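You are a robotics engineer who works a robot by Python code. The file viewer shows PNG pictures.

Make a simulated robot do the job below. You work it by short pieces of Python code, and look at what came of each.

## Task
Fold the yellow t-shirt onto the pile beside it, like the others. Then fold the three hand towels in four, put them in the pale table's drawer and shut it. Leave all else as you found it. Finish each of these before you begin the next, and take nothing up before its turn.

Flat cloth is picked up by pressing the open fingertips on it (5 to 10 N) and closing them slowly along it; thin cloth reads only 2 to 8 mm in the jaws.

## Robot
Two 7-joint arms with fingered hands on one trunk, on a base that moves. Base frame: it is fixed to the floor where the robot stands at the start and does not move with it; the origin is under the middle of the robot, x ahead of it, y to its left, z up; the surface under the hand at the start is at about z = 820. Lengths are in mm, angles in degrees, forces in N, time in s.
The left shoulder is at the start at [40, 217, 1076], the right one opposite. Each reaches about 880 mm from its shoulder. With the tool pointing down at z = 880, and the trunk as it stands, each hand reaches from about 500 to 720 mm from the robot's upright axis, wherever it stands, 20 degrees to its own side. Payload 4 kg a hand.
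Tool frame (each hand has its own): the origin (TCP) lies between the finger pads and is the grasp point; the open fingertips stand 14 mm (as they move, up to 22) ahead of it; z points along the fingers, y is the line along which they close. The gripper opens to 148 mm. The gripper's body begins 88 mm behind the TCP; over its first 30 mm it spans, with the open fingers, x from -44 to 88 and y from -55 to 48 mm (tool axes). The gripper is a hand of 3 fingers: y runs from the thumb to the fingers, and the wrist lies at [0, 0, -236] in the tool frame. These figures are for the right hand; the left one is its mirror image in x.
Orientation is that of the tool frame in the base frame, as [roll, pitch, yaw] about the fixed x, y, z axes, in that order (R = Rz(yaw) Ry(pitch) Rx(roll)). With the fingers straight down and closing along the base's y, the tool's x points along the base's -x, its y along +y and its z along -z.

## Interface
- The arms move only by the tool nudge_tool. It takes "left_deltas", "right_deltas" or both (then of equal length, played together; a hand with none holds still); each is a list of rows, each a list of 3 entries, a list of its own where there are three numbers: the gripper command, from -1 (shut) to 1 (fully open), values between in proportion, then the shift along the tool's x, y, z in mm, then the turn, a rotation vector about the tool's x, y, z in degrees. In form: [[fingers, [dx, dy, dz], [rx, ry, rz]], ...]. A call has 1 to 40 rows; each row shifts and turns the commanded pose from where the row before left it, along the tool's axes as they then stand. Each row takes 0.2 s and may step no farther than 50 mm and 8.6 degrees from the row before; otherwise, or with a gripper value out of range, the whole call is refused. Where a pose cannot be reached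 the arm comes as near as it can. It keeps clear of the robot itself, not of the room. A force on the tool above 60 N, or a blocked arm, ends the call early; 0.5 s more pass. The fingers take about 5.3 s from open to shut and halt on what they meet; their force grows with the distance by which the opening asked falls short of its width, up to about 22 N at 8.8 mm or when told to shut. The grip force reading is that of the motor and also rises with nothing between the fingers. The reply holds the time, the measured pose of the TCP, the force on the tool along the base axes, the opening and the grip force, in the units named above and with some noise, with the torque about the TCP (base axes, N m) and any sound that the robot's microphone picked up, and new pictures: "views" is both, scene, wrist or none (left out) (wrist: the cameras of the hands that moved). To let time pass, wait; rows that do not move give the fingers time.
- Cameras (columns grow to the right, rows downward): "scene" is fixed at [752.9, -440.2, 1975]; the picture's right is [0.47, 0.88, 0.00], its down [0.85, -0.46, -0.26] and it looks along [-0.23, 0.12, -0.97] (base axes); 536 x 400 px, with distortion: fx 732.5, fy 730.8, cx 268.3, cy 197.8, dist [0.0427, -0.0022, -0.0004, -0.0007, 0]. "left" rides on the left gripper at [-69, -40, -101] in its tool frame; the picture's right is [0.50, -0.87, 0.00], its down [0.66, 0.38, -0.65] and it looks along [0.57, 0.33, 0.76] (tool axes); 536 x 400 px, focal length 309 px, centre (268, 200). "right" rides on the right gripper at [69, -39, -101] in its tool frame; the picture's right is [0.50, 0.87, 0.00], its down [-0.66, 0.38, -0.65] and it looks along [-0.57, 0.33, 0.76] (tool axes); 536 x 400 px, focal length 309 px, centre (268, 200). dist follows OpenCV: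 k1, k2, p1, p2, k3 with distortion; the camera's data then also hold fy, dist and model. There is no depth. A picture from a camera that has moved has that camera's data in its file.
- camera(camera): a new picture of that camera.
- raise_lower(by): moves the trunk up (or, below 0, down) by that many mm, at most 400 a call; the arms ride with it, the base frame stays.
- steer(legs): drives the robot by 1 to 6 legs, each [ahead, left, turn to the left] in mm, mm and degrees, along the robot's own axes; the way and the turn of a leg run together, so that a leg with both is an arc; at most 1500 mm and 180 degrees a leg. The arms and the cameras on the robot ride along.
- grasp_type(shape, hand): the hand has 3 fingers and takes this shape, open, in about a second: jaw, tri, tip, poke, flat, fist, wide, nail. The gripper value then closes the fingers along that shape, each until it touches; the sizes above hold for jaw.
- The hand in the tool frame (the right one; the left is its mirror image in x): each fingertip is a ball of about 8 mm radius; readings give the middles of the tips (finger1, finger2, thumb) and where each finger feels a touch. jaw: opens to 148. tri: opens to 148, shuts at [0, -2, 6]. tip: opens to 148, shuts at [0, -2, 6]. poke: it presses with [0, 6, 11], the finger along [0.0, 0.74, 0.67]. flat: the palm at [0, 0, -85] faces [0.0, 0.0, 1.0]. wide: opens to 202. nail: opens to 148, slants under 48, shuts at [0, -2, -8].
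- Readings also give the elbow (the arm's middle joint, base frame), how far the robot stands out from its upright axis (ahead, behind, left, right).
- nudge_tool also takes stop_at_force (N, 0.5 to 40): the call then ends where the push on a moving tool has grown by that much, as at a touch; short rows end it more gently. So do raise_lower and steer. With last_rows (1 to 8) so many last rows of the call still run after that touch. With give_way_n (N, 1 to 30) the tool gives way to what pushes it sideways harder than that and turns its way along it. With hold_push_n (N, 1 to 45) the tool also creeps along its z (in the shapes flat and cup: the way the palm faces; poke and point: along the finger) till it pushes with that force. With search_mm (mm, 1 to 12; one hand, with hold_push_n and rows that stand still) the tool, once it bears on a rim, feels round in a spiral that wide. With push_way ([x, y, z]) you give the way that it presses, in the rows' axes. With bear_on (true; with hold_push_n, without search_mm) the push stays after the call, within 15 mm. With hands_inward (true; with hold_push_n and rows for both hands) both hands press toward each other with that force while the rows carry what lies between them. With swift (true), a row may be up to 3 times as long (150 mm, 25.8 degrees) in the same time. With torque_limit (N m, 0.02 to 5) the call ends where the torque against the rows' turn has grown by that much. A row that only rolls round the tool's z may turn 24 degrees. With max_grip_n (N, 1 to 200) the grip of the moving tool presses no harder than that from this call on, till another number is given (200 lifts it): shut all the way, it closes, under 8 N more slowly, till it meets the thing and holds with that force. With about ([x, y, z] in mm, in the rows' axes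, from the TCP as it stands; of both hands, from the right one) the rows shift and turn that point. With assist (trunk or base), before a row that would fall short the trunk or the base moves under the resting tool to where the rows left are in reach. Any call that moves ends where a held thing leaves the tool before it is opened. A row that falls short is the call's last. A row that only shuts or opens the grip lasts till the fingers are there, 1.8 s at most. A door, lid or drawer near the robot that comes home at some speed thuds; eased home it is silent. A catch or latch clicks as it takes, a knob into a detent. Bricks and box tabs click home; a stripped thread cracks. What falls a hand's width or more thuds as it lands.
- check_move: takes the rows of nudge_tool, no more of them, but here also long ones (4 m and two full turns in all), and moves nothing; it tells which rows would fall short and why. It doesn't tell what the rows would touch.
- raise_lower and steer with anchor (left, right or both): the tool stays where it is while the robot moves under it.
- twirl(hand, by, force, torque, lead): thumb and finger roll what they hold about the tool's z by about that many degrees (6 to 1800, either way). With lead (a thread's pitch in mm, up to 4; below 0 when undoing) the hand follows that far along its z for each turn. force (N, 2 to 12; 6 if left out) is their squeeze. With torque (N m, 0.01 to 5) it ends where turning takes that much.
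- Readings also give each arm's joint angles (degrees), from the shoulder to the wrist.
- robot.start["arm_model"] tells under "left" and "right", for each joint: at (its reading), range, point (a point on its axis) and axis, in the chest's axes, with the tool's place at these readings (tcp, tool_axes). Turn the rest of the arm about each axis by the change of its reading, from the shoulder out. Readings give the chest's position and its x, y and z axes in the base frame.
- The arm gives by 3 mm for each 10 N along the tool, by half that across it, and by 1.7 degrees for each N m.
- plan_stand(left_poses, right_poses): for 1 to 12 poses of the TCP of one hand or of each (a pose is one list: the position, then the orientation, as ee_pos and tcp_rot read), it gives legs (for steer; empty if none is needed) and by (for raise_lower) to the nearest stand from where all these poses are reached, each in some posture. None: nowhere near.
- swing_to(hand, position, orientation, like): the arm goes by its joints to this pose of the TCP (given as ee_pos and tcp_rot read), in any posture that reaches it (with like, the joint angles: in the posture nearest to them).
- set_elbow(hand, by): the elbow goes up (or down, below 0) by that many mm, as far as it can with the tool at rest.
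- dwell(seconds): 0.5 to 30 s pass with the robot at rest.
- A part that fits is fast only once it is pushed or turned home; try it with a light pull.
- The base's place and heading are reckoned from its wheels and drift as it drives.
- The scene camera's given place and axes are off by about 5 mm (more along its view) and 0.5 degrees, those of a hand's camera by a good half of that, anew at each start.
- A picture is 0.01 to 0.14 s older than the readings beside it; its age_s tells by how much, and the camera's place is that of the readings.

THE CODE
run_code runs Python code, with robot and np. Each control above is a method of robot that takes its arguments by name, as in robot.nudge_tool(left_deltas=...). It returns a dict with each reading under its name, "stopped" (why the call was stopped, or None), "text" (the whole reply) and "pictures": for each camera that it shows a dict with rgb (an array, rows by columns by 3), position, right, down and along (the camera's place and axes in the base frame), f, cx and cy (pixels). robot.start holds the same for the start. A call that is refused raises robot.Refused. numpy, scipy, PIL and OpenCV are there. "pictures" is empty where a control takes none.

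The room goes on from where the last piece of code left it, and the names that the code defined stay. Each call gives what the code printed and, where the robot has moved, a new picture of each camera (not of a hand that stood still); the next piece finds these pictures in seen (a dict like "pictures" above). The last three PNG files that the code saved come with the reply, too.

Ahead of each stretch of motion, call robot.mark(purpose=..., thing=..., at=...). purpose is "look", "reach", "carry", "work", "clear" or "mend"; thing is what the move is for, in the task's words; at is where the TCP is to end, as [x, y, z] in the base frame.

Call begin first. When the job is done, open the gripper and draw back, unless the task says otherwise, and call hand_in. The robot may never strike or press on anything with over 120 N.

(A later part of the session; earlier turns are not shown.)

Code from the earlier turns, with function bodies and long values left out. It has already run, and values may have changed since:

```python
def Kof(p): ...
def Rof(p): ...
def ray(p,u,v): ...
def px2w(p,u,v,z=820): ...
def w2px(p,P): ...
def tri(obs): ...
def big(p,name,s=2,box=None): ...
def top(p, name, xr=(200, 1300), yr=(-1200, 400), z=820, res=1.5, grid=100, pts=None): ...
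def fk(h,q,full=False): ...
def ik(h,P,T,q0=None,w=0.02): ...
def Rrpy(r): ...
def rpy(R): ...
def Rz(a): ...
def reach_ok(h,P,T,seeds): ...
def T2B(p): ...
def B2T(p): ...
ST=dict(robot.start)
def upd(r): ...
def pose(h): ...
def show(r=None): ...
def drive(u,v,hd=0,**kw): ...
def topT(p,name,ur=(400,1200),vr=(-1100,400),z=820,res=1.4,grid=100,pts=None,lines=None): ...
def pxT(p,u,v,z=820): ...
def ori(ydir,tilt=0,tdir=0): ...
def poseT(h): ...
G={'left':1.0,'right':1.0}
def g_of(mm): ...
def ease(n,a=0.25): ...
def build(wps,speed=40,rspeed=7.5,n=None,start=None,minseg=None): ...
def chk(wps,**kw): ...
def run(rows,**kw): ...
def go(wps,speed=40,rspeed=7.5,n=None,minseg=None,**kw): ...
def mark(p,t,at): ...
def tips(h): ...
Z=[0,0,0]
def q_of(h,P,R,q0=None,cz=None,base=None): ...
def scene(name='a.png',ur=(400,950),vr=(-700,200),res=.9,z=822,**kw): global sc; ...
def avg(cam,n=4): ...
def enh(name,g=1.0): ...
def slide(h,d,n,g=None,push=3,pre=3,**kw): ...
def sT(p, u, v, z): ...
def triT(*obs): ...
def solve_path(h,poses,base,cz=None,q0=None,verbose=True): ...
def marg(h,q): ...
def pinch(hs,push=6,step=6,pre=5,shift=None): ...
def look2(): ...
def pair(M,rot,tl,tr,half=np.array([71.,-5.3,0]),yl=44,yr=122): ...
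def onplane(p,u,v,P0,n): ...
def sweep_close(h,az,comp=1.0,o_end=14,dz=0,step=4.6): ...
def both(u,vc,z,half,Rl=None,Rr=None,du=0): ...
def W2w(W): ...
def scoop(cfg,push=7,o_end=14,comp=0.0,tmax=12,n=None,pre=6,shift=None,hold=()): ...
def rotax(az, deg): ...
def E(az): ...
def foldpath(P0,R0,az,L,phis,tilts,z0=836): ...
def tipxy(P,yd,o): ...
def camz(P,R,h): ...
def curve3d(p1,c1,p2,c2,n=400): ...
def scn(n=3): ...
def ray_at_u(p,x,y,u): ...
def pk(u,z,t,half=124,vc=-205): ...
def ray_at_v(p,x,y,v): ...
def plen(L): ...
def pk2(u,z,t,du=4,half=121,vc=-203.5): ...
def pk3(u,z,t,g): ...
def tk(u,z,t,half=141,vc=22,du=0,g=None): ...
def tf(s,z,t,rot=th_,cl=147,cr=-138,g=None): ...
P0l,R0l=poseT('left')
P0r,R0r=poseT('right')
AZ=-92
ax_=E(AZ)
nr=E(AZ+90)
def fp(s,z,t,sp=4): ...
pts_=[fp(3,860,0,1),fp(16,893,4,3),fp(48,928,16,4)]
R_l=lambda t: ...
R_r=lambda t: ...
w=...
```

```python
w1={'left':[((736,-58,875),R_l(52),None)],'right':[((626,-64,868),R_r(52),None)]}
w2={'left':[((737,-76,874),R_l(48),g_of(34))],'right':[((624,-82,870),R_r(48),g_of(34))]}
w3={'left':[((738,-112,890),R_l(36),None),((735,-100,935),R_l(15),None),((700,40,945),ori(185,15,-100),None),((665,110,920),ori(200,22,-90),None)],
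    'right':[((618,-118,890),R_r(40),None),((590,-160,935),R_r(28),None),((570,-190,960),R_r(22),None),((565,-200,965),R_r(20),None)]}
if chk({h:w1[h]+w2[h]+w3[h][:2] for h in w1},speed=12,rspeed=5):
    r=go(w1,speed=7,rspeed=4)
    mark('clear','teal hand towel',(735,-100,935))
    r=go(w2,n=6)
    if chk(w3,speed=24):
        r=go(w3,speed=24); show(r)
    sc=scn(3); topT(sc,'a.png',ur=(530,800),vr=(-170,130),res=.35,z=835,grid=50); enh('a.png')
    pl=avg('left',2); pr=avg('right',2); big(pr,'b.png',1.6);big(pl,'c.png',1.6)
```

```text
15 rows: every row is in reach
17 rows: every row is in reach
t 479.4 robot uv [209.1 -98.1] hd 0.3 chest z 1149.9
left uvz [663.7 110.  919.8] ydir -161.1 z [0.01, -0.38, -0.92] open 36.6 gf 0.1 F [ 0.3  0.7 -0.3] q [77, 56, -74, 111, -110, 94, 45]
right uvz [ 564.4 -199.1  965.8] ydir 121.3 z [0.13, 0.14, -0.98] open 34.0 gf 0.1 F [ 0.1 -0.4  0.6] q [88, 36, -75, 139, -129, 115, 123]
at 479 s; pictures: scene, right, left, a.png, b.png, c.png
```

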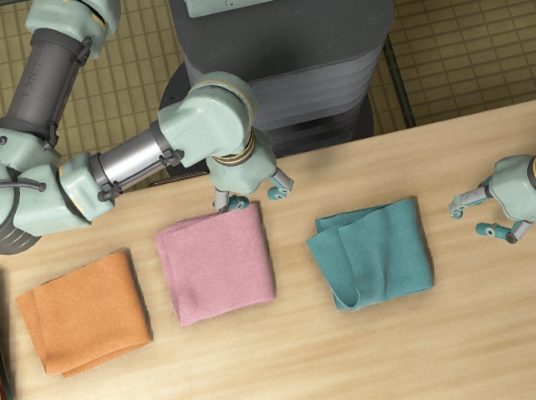

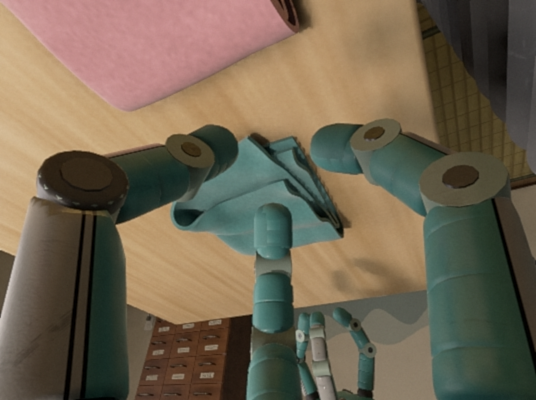

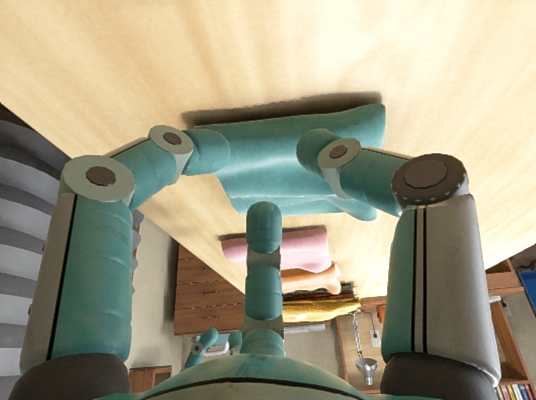

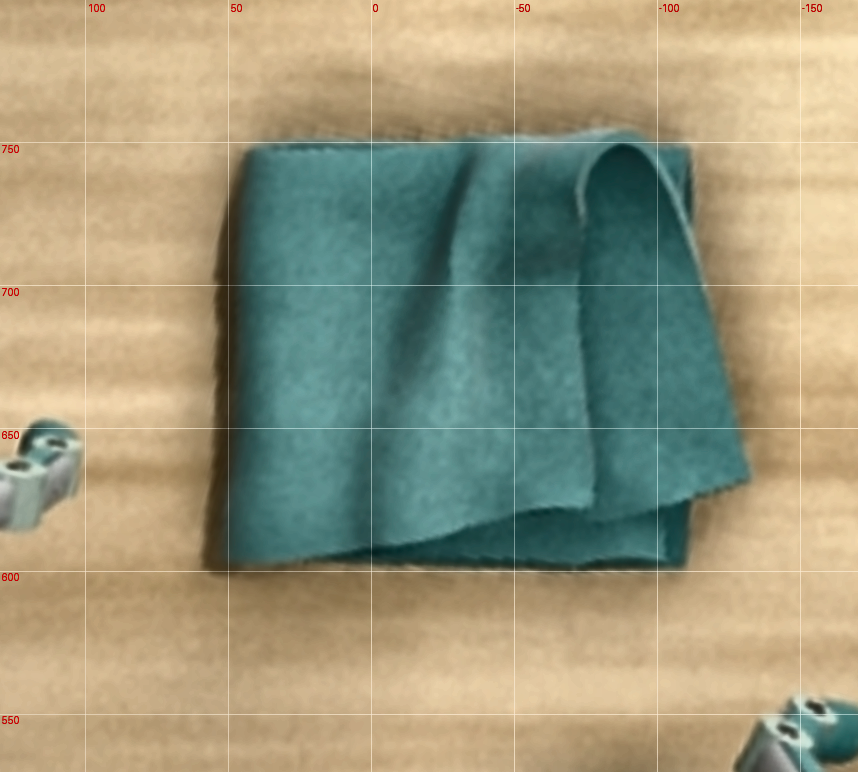

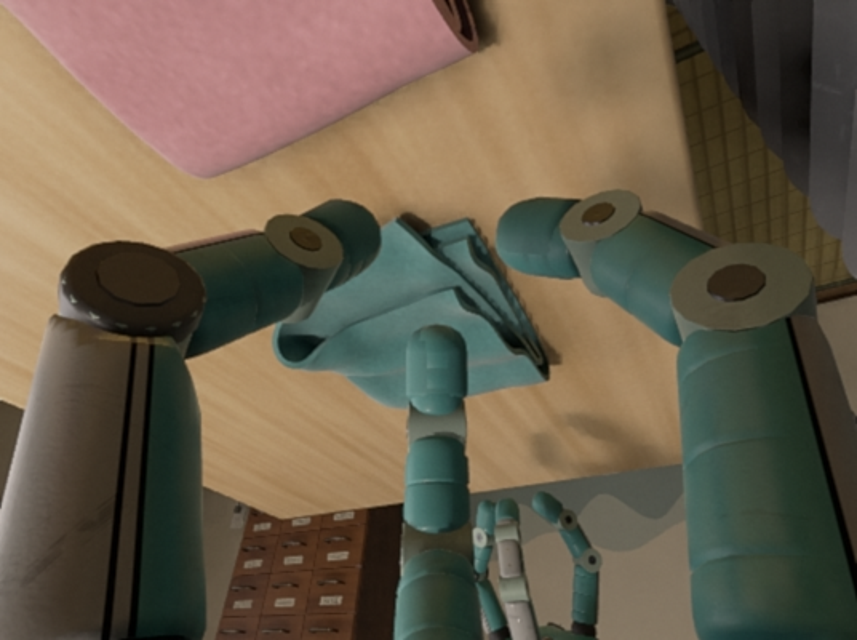

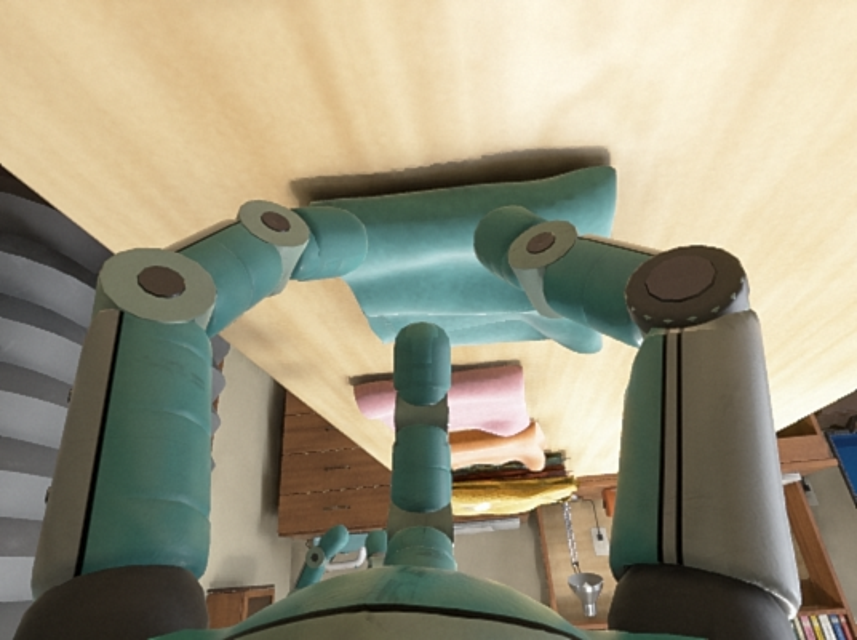

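```python
w={'left':[((657,15,890),ori(196,6,-100),g_of(62)),((655,-5,858),ori(195,0,0),g_of(62))]}
mark('work','teal hand towel',(652,-15,846))
r=go(w,speed=16)
P,R=poseT('left'); g=G['left']; n=9
dd=(R.T@(E(250)*11/n)).tolist()
rows=[[g,[0,0,4],Z]]*2+[[g,Z,Z]]*3+[[g_of(x),dd,Z] for x in np.linspace(62,104,n+1)[1:]]+[[g_of(104),Z,Z]]
r=run({'left':rows},hold_push_n=2.5); show(r)
sc=scn(3); topT(sc,'a.png',ur=(530,800),vr=(-170,130),res=.35,z=835,grid=50); enh('a.png')
pl=avg('left',2); pr=avg('right',2); big(pr,'b.png',3.2,(130,90,400,300));big(pl,'c.png',1.6)
```

```text
t 486.5 robot uv [209.1 -98.1] hd 0.3 chest z 1149.9
left uvz [651.2 -14.9 849. ] ydir -165.3 z [0.0, 0.0, -1.0] open 72.7 gf 3.4 F [ 0.1 -0.4  1.4] q [82, 27, -91, 110, -132, 106, 64]
right uvz [ 564.2 -200.3  965.6] ydir 121.3 z [0.13, 0.14, -0.98] open 34.0 gf 0.1 F [-0.3 -0.1  0.2] q [88, 36, -75, 139, -129, 115, 123]
at 487 s; pictures: scene, left, a.png, b.png, c.png
```

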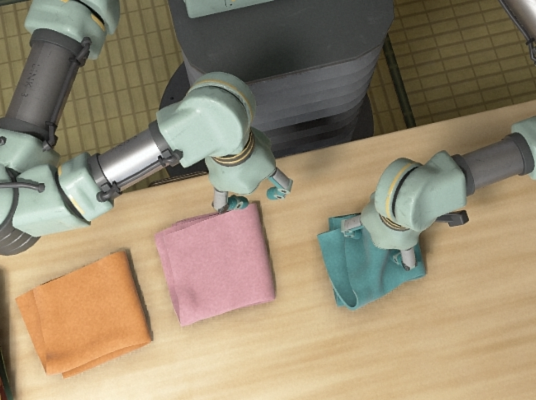

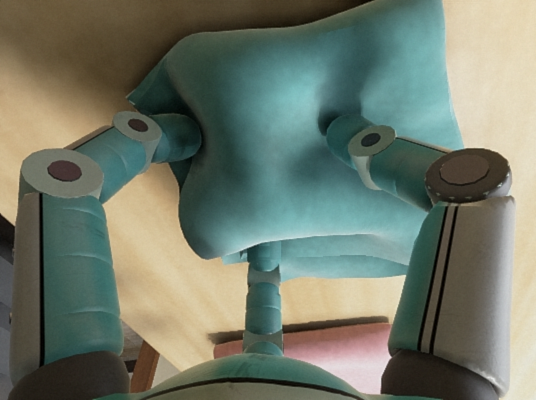

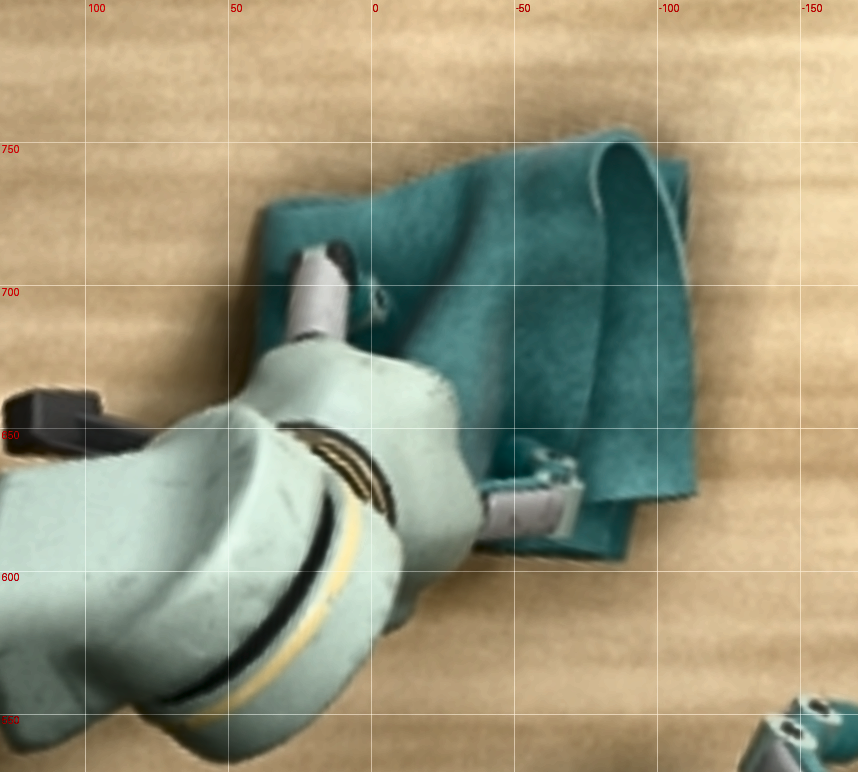

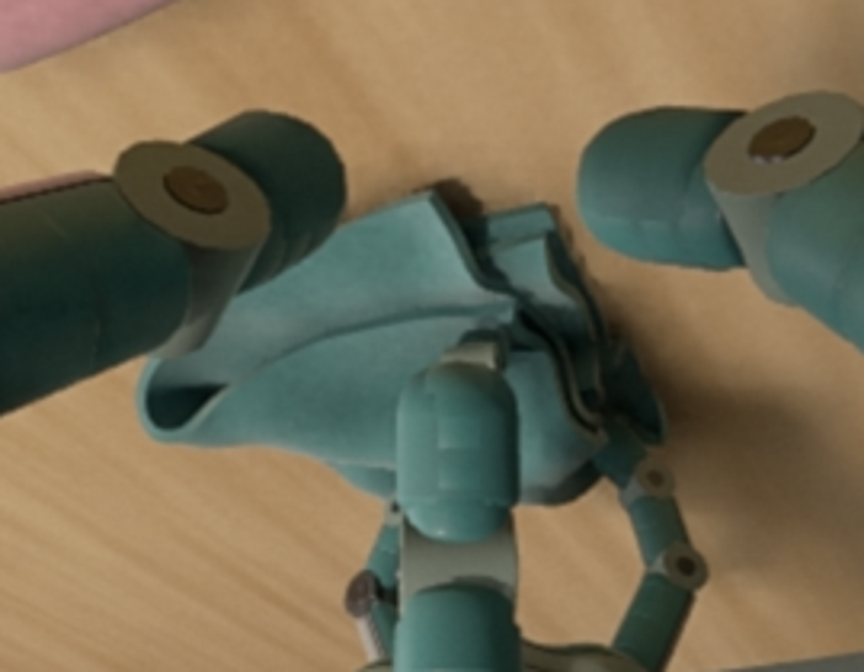

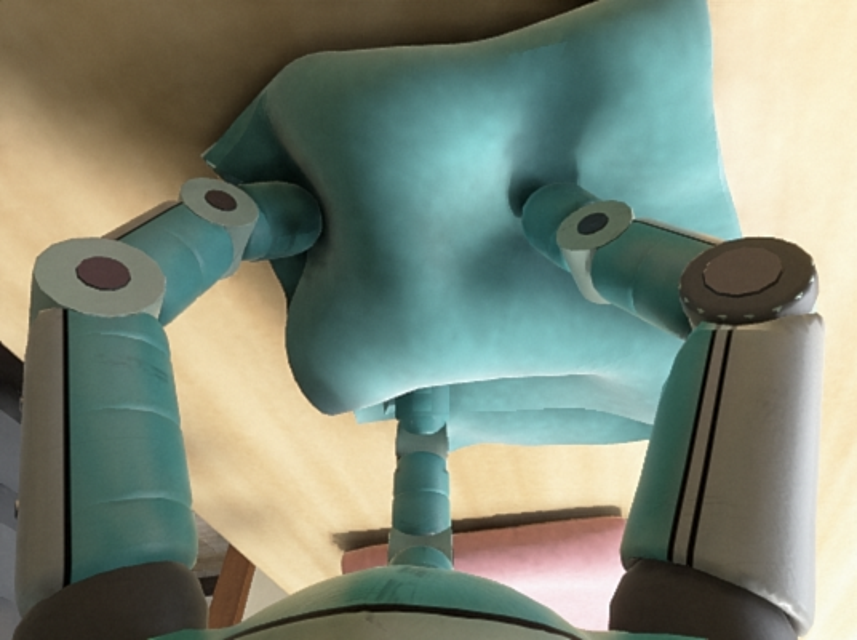

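```python
print(r['text'][:1500])
P,R=poseT('left')
mark('mend','teal hand towel',(660,100,925))
r=go({'left':[(P+[0,0,25],None,g_of(76)),(P+[3,20,65],ori(197,8,-90),None),((665,115,925),ori(200,22,-90),None)]},speed=18); show(r)
sc=scn(3); topT(sc,'a.png',ur=(530,800),vr=(-170,130),res=.35,z=835,grid=50); enh('a.png')
pl=avg('left',2); pr=avg('right',2); big(pr,'b.png',3.2,(130,90,400,300));big(pl,'c.png',1.6)
```

```text
time_s: 486.5
left_ee_pos: [626.1, -179.7, 849.0]
left_tcp_rot: [-179.9, 0.0, -90.0]
left_wrist_force: [0.0, -0.4, 1.4]
left_ft_torque: [-0.07, -0.06, -0.01]
left_opening: 72.7
left_gripper_force: 3.4
left_shape: jaw
left_fingertips: [[-36.5, 21.2, 5.3], [36.9, 20.7, 5.7], [0.5, -44.6, 6.9]]
left_joint angles: [82.0, 26.8, -91.4, 109.8, -132.5, 106.3, 64.0]
left_elbow: [629.0, 101.0, 1103.0]
right_ee_pos: [494.9, -336.9, 965.6]
right_tcp_rot: [176.9, 10.8, -164.0]
right_wrist_force: [-0.3, 0.0, 0.2]
right_ft_torque: [0.01, -0.07, 0.01]
right_opening: 34.0
right_gripper_force: 0.1
right_shape: jaw
right_fingertips: [[21.8, 12.7, 6.6], [-21.3, 13.3, 5.9], [0.4, -25.8, 5.7]]
right_joint angles: [87.7, 35.9, -75.4, 138.8, -129.1, 115.2, 123.3]
right_elbow: [417.0, -631.0, 1146.0]
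left joints allow a turn about the tool's z of: [250.0, -130.0]
trunk travel left (down, up): [-320.0, 185.0]
robot x, y, heading: [177.4, -148.0, -14.4]
stands out: [520.0, 280.0, 410.0, 480.0]
chest position: [181.1, -150.9, 1149.9]
chest axes: [[0.9686, -0.2485, -0.0043], [0.2485, 0.9686, 0.0004], [0.0041, -0.0015, 1.0]]
t 490.8 robot uv [209.1 -98.1] hd 0.3 chest z 1149.9
left uvz [664.9 114.2 925.2] ydir -161.2 z [-0.0, -0.37, -0.93] open 75.9 gf 0.1 F [ 0.   0.7 -0.3] q [78, 56, -74, 111, -111, 96, 44]
right uvz [ 564.2 -199.2  965.7] ydir 121.4 z [0.13, 0.14, -0.98] open 34.0 gf 0.1 F [ 0.  -0.5  0.1] q [88, 36, -75, 139, -129, 115, 123]
at 491 s; pictures: scene, left, a.png, b.png, c.png
```

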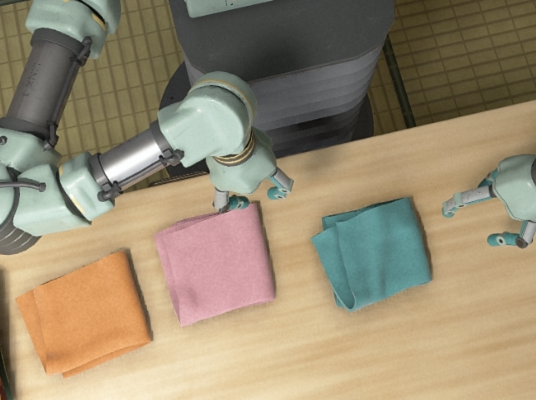

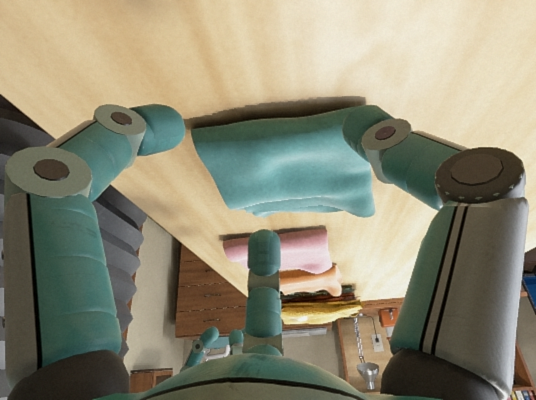

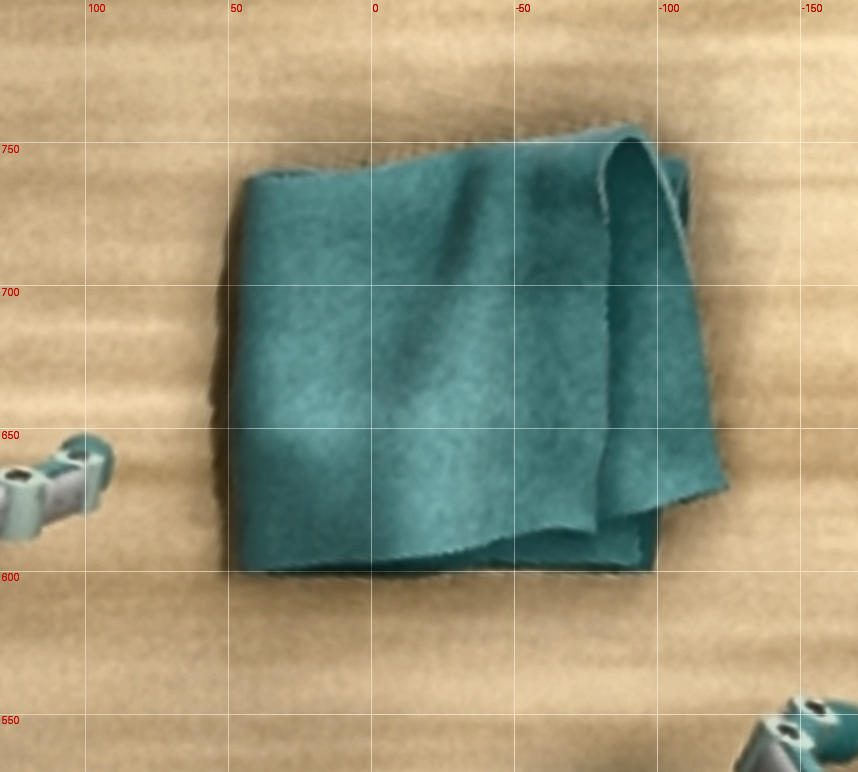

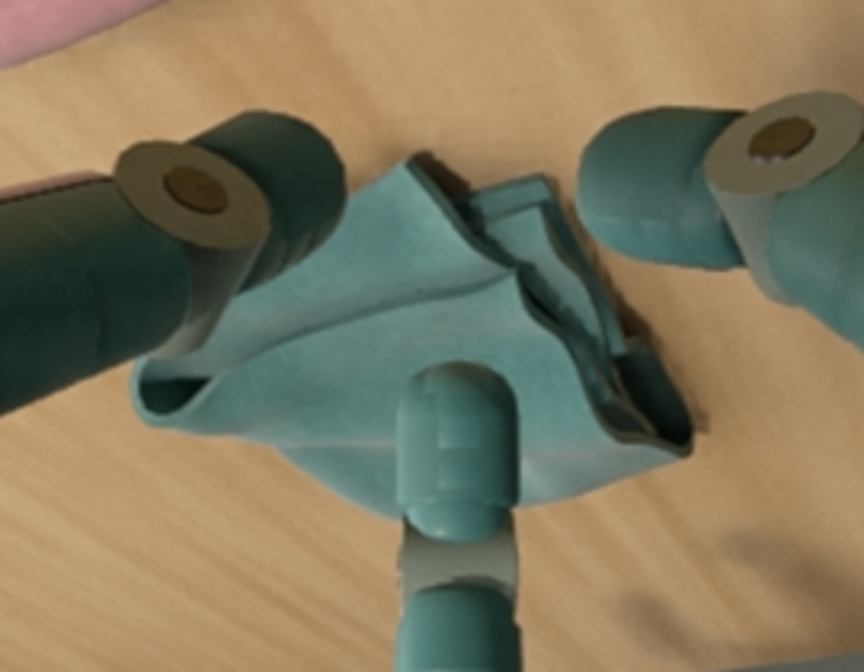

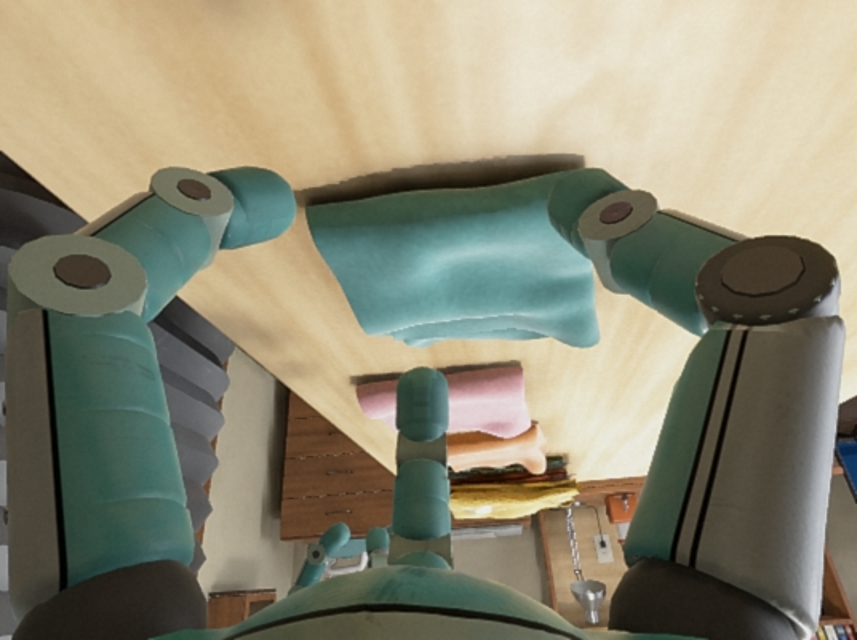

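```python
Rb=ori(210,15,270)
w={'left':[((671,15,885),Rb,g_of(76)),((671,-6,857),Rb,None),((668,-60,855.5),Rb,None),((665,-122,855),Rb,None),((665,-128,890),Rb,None)],
   'right':[((560,-235,968),None,None),((555,-260,970),None,None),((545,-300,970),None,None),((540,-340,970),None,None),((540,-350,970),None,None)]}
if chk(w,speed=13):
    mark('work','teal hand towel',(665,-122,855))
    r=go(w,speed=13); show(r)
sc=scn(3); topT(sc,'a.png',ur=(530,800),vr=(-200,130),res=.38,z=835,grid=50); enh('a.png')
pl=avg('left',2); pr=avg('right',2); big(pr,'b.png',3.2,(130,120,400,330));big(pl,'c.png',1.6)
```

```text
28 rows: every row is in reach
t 497.7 robot uv [209.1 -98.1] hd 0.3 chest z 1149.9
left uvz [ 665.2 -127.2  890.6] ydir -150.8 z [-0.0, -0.26, -0.97] open 76.4 gf 0.0 F [-0.1  0.1  0.1] q [78, 18, -80, 103, -129, 101, 82]
right uvz [ 540.4 -350.3  970.2] ydir 121.3 z [0.13, 0.14, -0.98] open 34.0 gf 0.1 F [-0.3 -0.4  0.7] q [86, 68, -71, 144, -120, 110, 100]
at 498 s; pictures: scene, right, left, a.png, b.png, c.png
```

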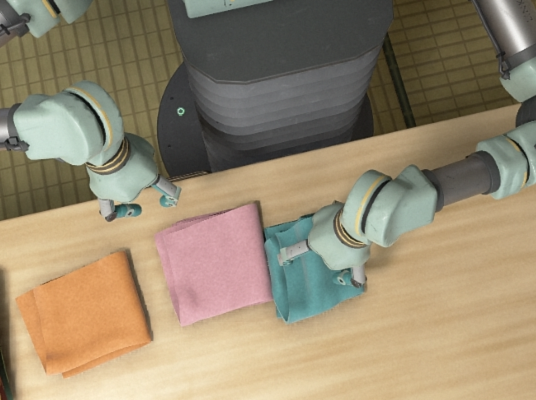

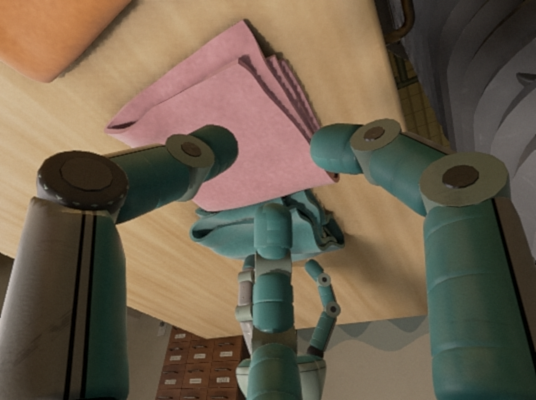

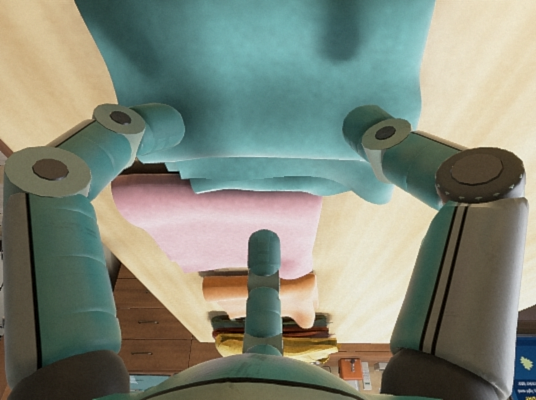

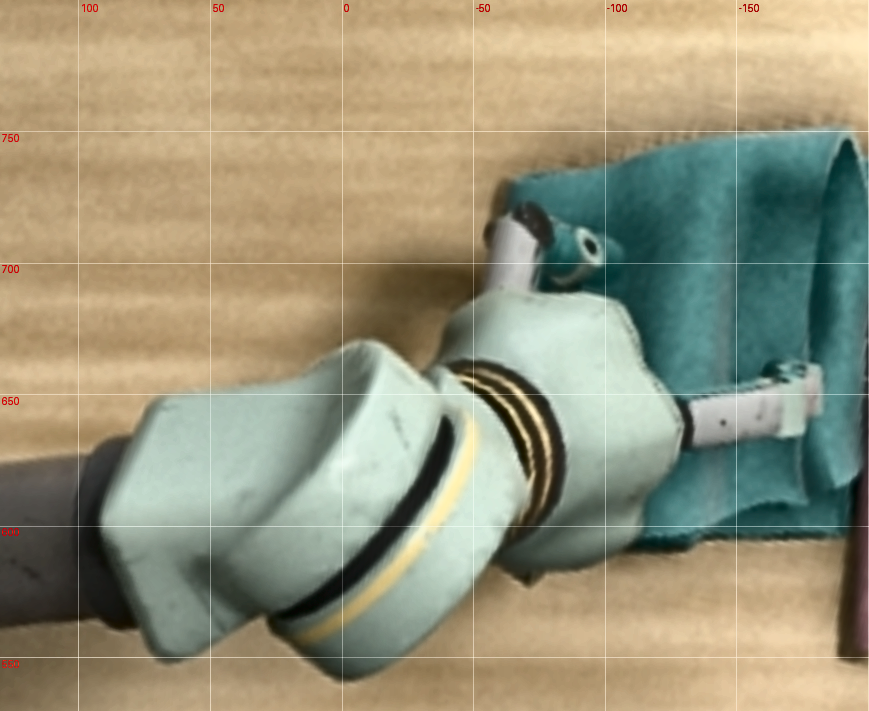

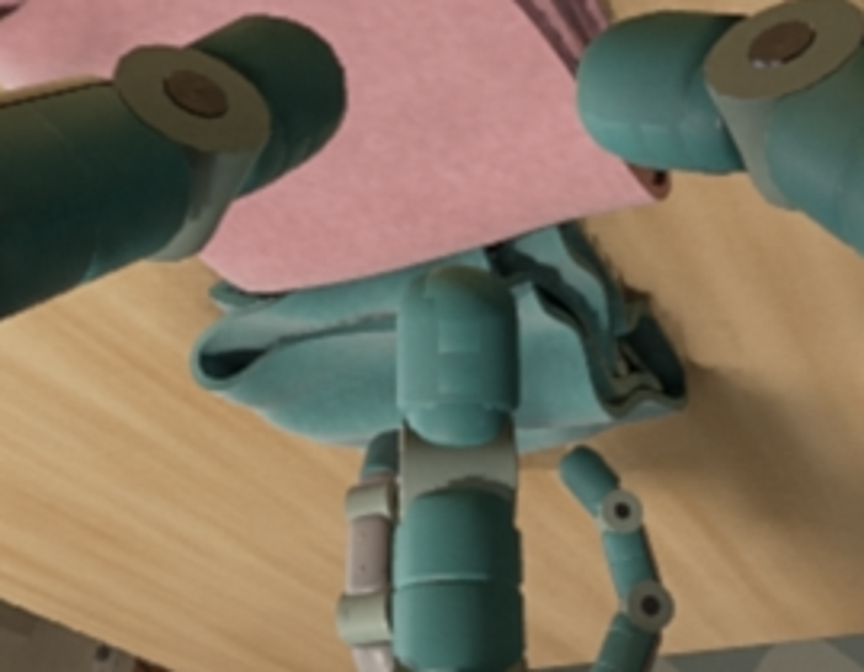

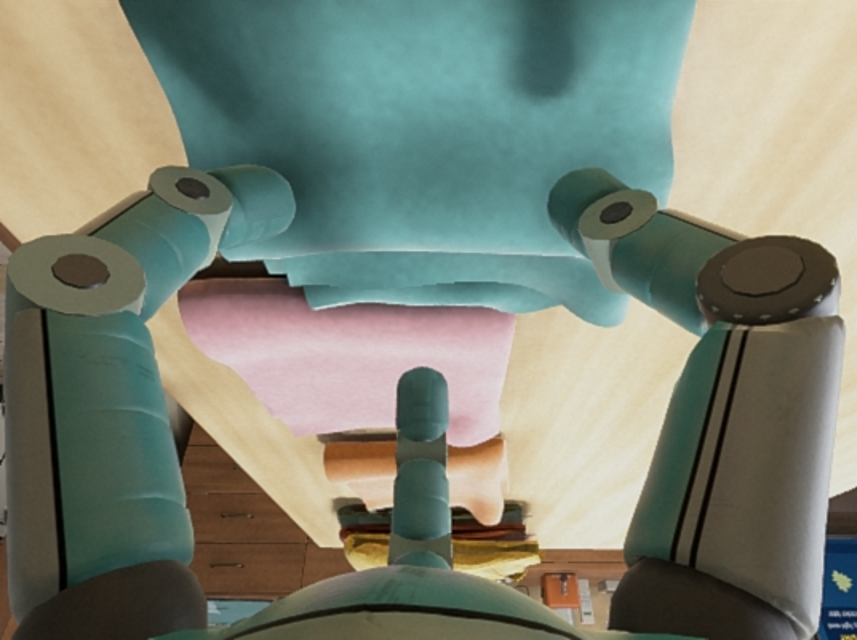

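```python
w={'left':[((665,-80,915),ori(170,12,270),g_of(66)),((662,-35,900),ori(92,12,270),g_of(66))]}
if chk(w,speed=20):
    mark('mend','teal hand towel',(662,-72,839))
    r=go(w,speed=20); show(r)
sc=scn(3); topT(sc,'a.png',ur=(530,800),vr=(-260,70),res=.38,z=835,grid=50); enh('a.png')
pl=avg('left',3); big(pl,'c.png',1.6); topT(pl,'b.png',ur=(560,780),vr=(-220,0),res=.3,z=832,grid=20)
```

```text
19 rows: every row is in reach
t 502.0 robot uv [209.1 -98.1] hd 0.3 chest z 1149.9
left uvz [661.7 -34.9 899.3] ydir 91.9 z [0.0, -0.21, -0.98] open 66.0 gf 0.0 F [-0.1  0.4  0. ] q [92, 31, -96, 110, -113, 86, -34]
right uvz [ 540.3 -350.4  970.1] ydir 121.3 z [0.13, 0.14, -0.98] open 34.0 gf 0.1 F [-0.6 -0.5  0.5] q [86, 68, -71, 144, -120, 110, 100]
at 502 s; pictures: scene, left, a.png, c.png, b.png
```

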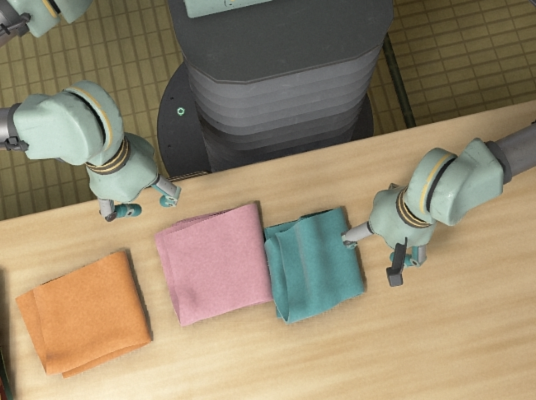

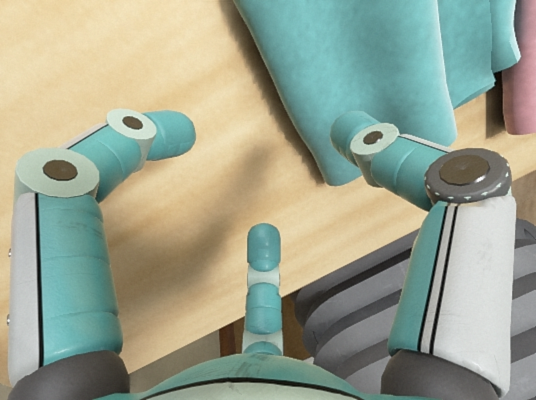

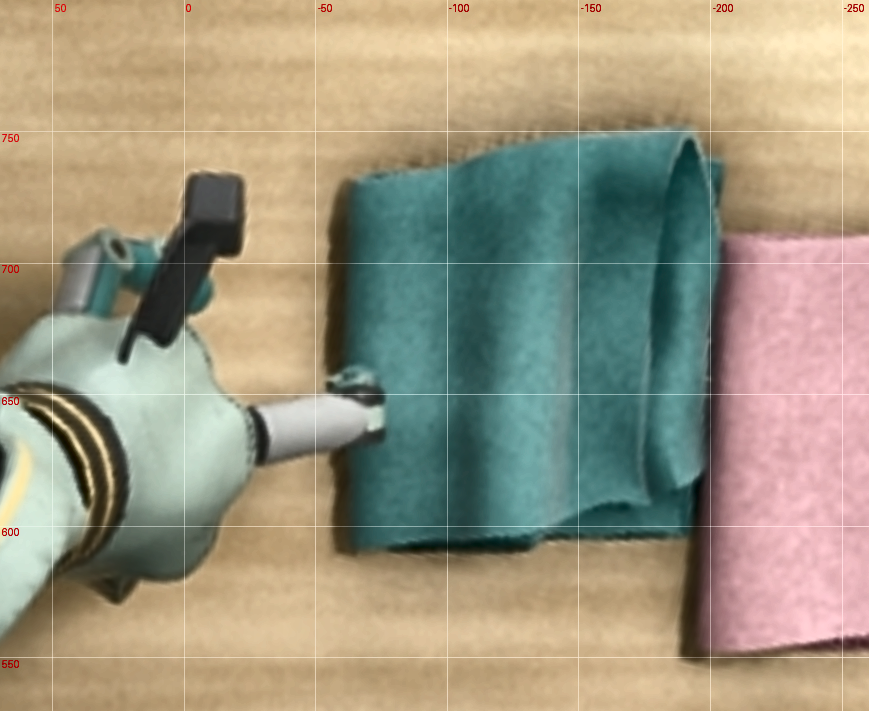

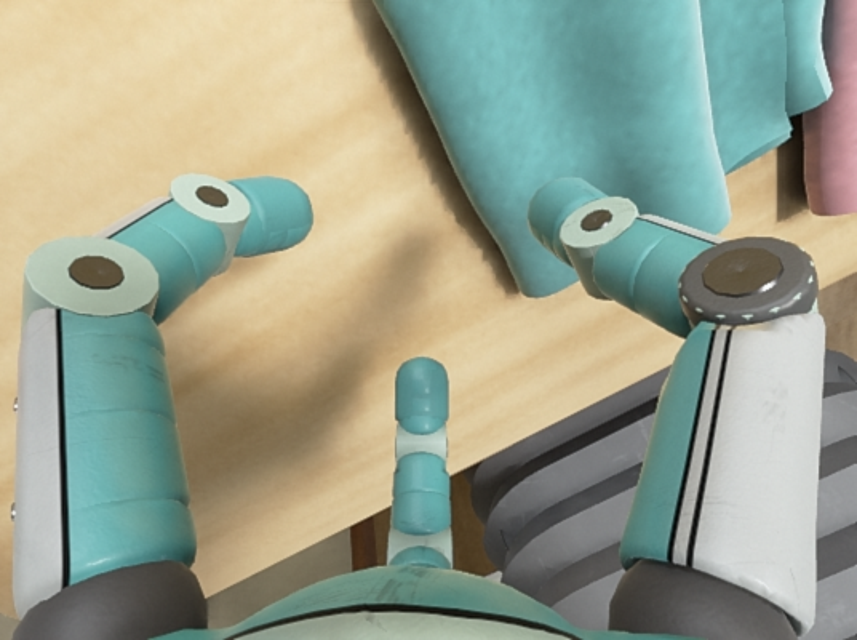

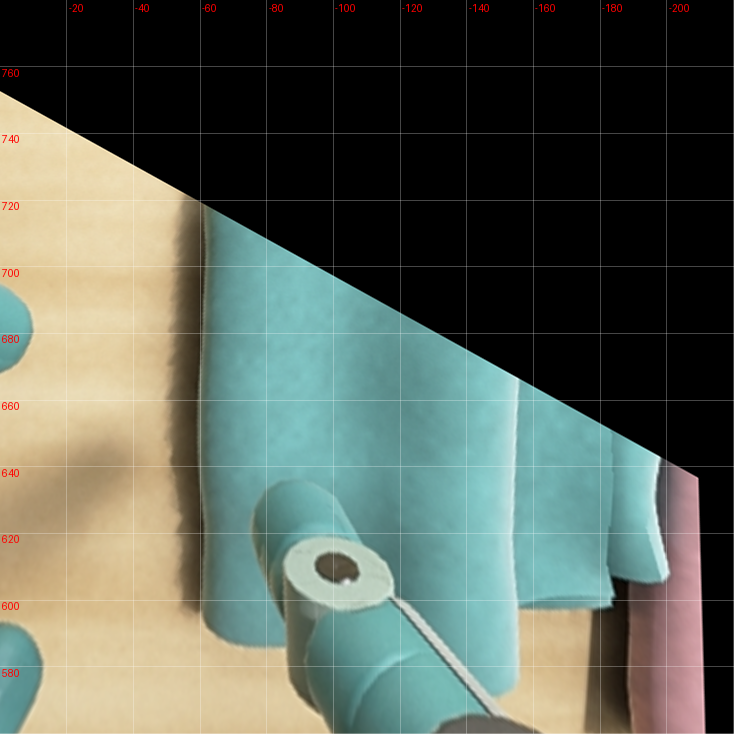

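```python
w={'left':[((660,-58,870),ori(90,11,270),g_of(64)),((660,-62,846),ori(90,11,270),g_of(64))]}
r=go(w,speed=10)
r=scoop({'left':(90,11,270)},push=6,comp=0.7,tmax=18,o_end=20,pre=5,shift={'left':(0,0,-4)}); show(r)
pl=avg('left',2); big(pl,'c.png',1.7)
sc=scn(2); topT(sc,'a.png',ur=(530,800),vr=(-260,70),res=.38,z=835,grid=50); enh('a.png')
```

```text
t 508.2 robot uv [209.1 -98.1] hd 0.3 chest z 1149.9
left uvz [660.  -78.3 837.3] ydir 90.0 z [0.0, -0.31, -0.95] open 24.4 gf 22.5 F [0.5 2.6 5.7] q [82, 28, -96, 107, -118, 77, -32]
right uvz [ 540.1 -350.1  970.3] ydir 121.3 z [0.13, 0.14, -0.98] open 34.0 gf 0.1 F [-0.5 -0.6  0.7] q [86, 68, -71, 144, -120, 110, 100]
at 508 s; pictures: scene, left, c.png, a.png
```

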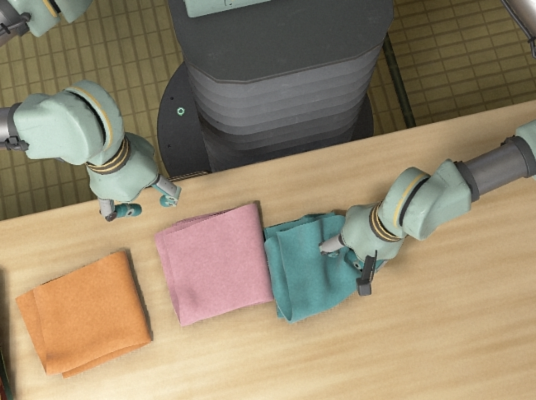

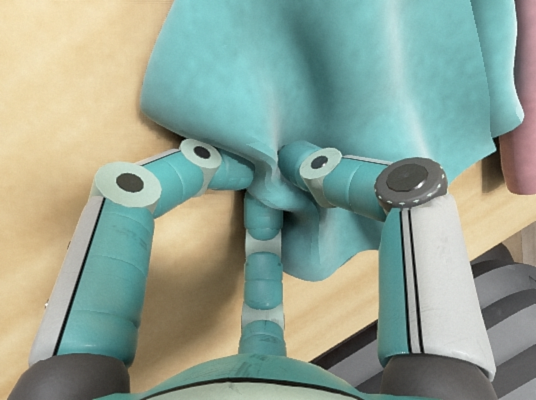

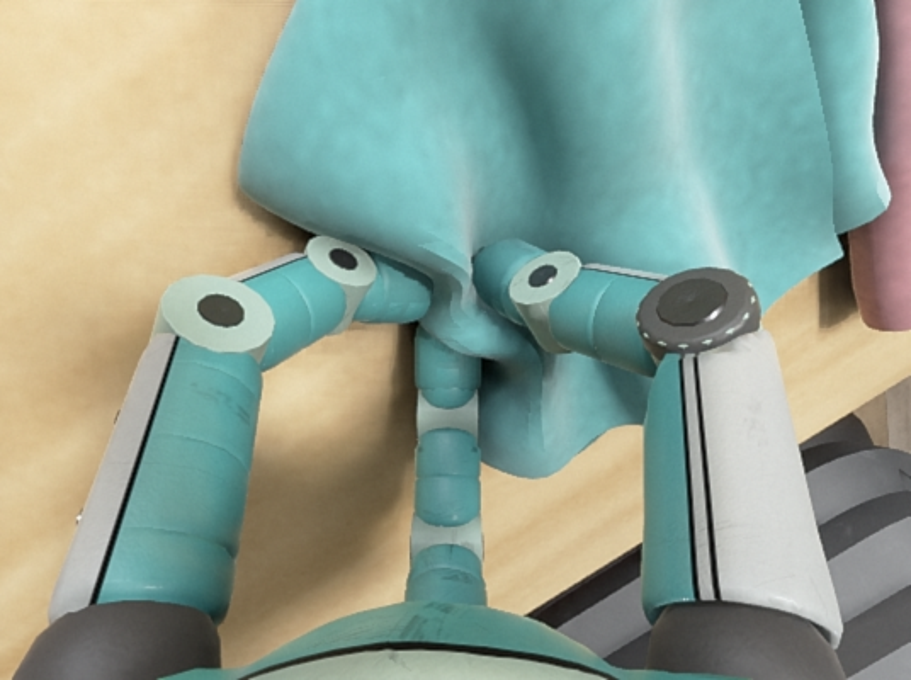

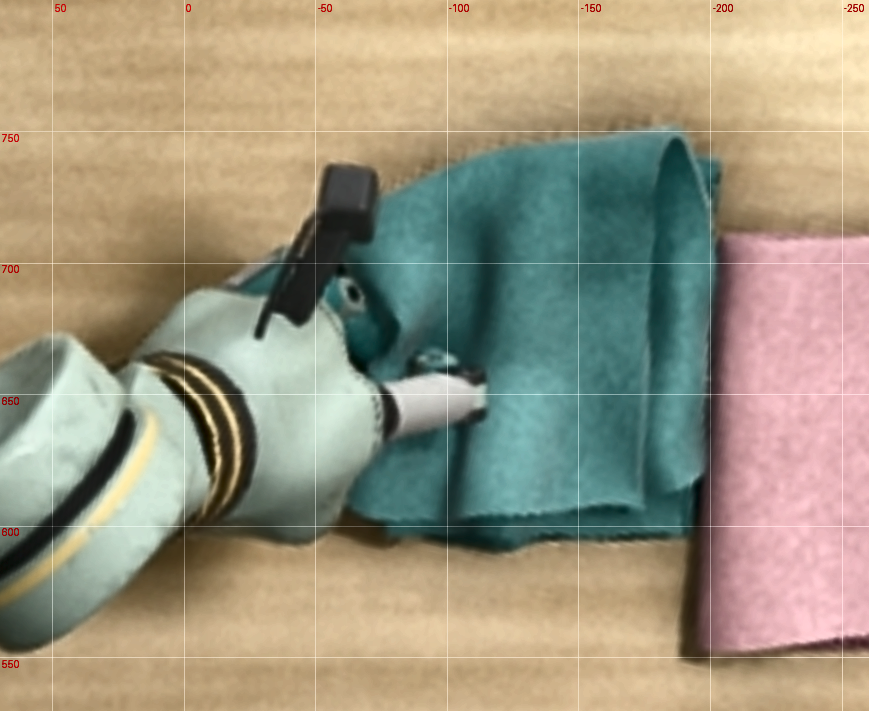

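```python
w={'left':[((660,-62,868),ori(90,16,270),None),((655,-50,940),ori(90,8,270),None),((640,-45,1015),ori(90,0,270),None)]}
mark('mend','teal hand towel',(640,-45,1015))
r=go(w,speed=14); show(r)
pl=avg('left',2); big(pl,'c.png',1.7); pr=avg('right',3); big(pr,'b.png',3,(130,170,420,400))
sc=scn(3); big(sc,'a.png',4,(250,130,480,330))
```

```text
t 511.9 robot uv [209.1 -98.1] hd 0.3 chest z 1149.9
left uvz [ 640.1  -46.9 1013. ] ydir 89.7 z [0.0, 0.01, -1.0] open 22.8 gf 22.3 F [-0.3  0.7 -0.3] q [109, 22, -96, 108, -105, 104, -39]
right uvz [ 539.8 -350.   970.6] ydir 121.3 z [0.13, 0.14, -0.98] open 34.0 gf 0.0 F [-0.7 -0.5 -0.1] q [86, 68, -71, 144, -120, 110, 100]
at 514 s; pictures: scene, left, c.png, b.png, a.png
```

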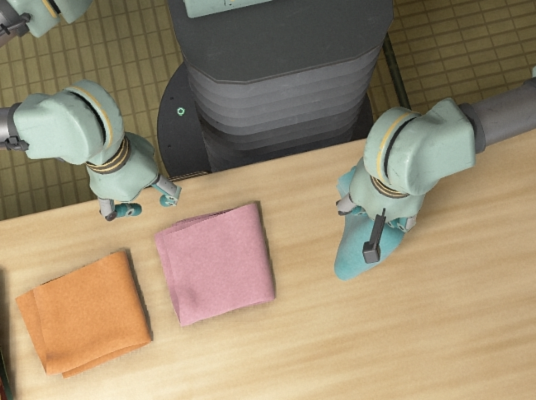

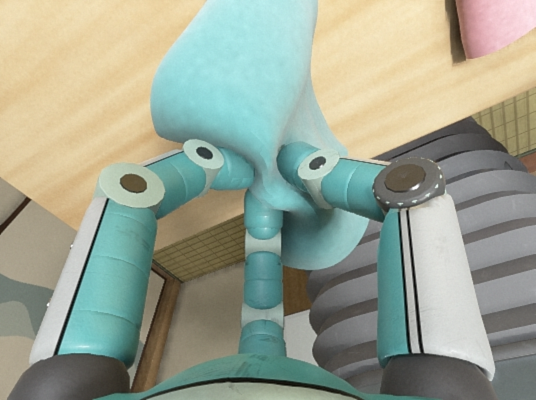

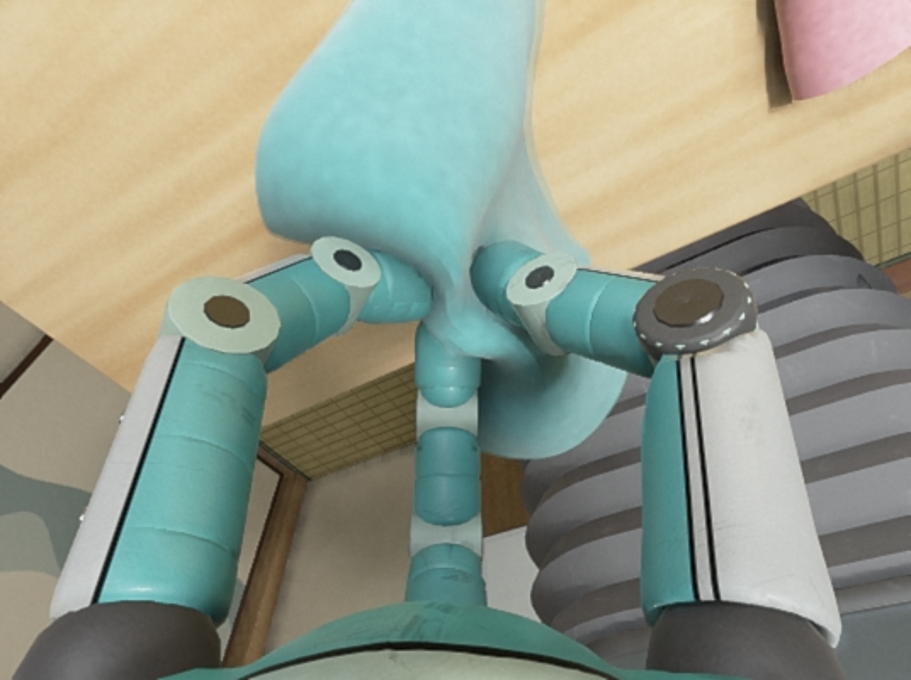

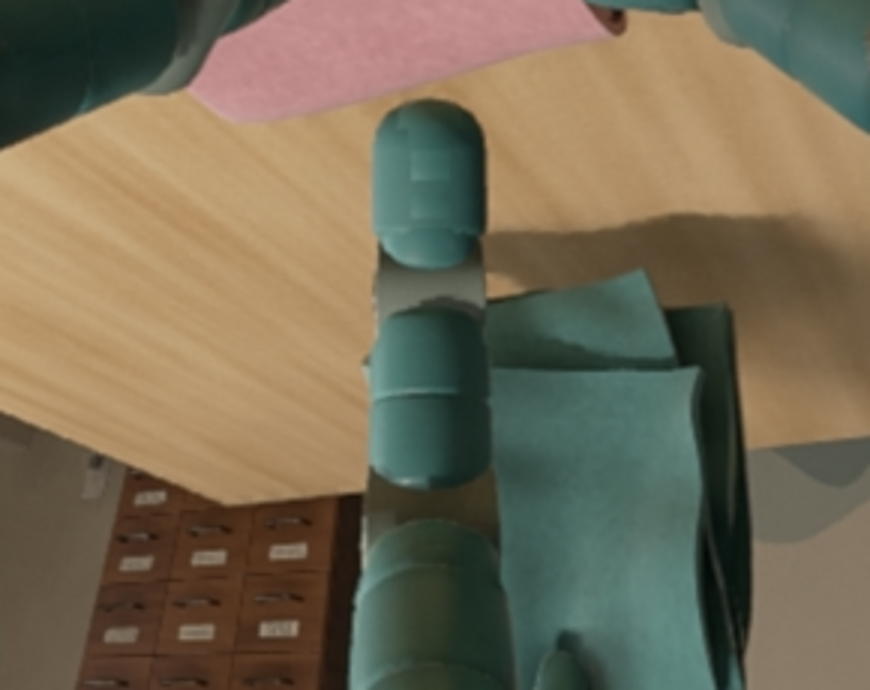

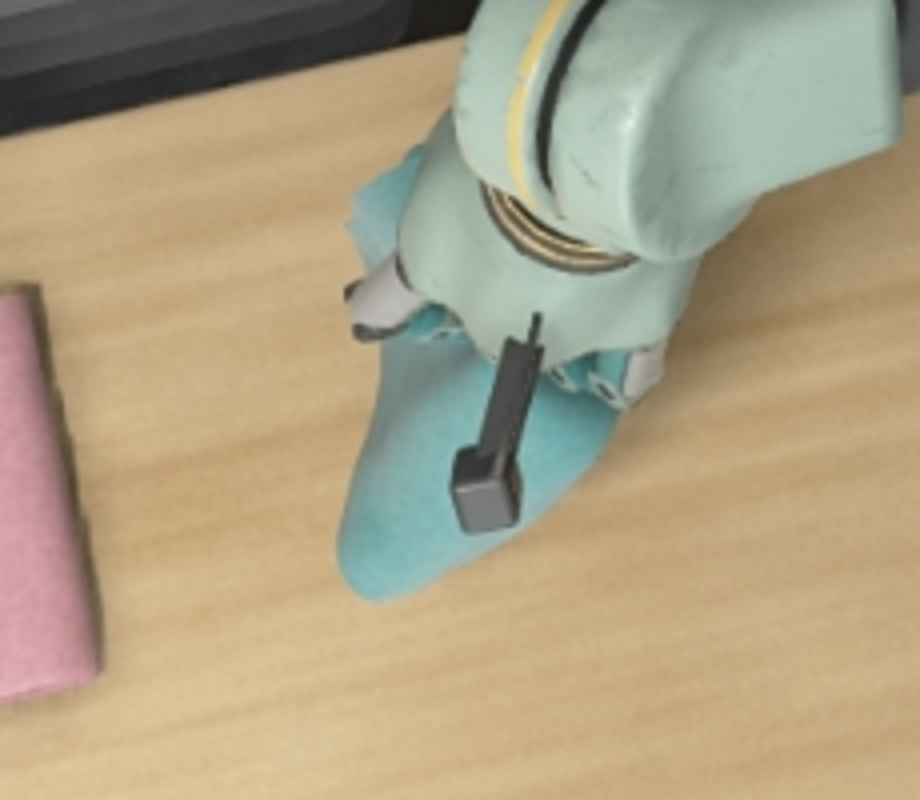

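```python
r=drive(110,-215,0); show(r)
w={'left':[((620,-70,1010),ori(140,3,300),None),((668,-45,992),ori(180,4,0),None),((652,-45,963),ori(180,8,0),None),((615,-45,924),ori(180,14,0),None),((575,-45,884),ori(180,18,0),None),((548,-45,856),ori(180,20,0),None),((536,-45,843),ori(180,20,0),None)]}
if chk(w,speed=16,rspeed=8):
    mark('mend','teal hand towel',(536,-45,843))
    r=go(w,speed=16,rspeed=8); show(r)
    pl=avg('left',2); big(pl,'c.png',1.7); pr=avg('right',3); big(pr,'b.png',1.7)
    sc=scn(3); topT(sc,'a.png',ur=(450,780),vr=(-260,100),res=.42,z=830,grid=50); enh('a.png')
```

```text
t 516.9 robot uv [ 106.3 -210.8] hd 0.1 chest z 1149.9
left uvz [ 540.2 -163.7 1012.9] ydir 89.4 z [-0.0, 0.01, -1.0] open 22.8 gf 22.5 F [-0.2  0.8 -0.9] q [109, 22, -96, 108, -105, 104, -39]
right uvz [ 438.  -466.5  970.4] ydir 120.9 z [0.14, 0.14, -0.98] open 34.0 gf 0.1 F [-0.4 -0.4  0.2] q [86, 67, -71, 144, -120, 111, 101]
31 rows: every row is in reach
t 523.9 robot uv [ 106.4 -210.7] hd 0.1 chest z 1149.9
left uvz [536.4 -45.3 844.6] ydir -180.0 z [0.35, 0.0, -0.94] open 20.0 gf 21.9 F [0.4 0.1 2.2] q [86, 43, -104, 134, -155, 98, 66]
right uvz [ 437.3 -466.9  970.6] ydir 120.9 z [0.14, 0.14, -0.98] open 34.0 gf 0.0 F [-0.5 -0.   0.2] q [86, 67, -71, 144, -120, 110, 100]
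at 524 s; pictures: scene, right, left, c.png, b.png, a.png
```

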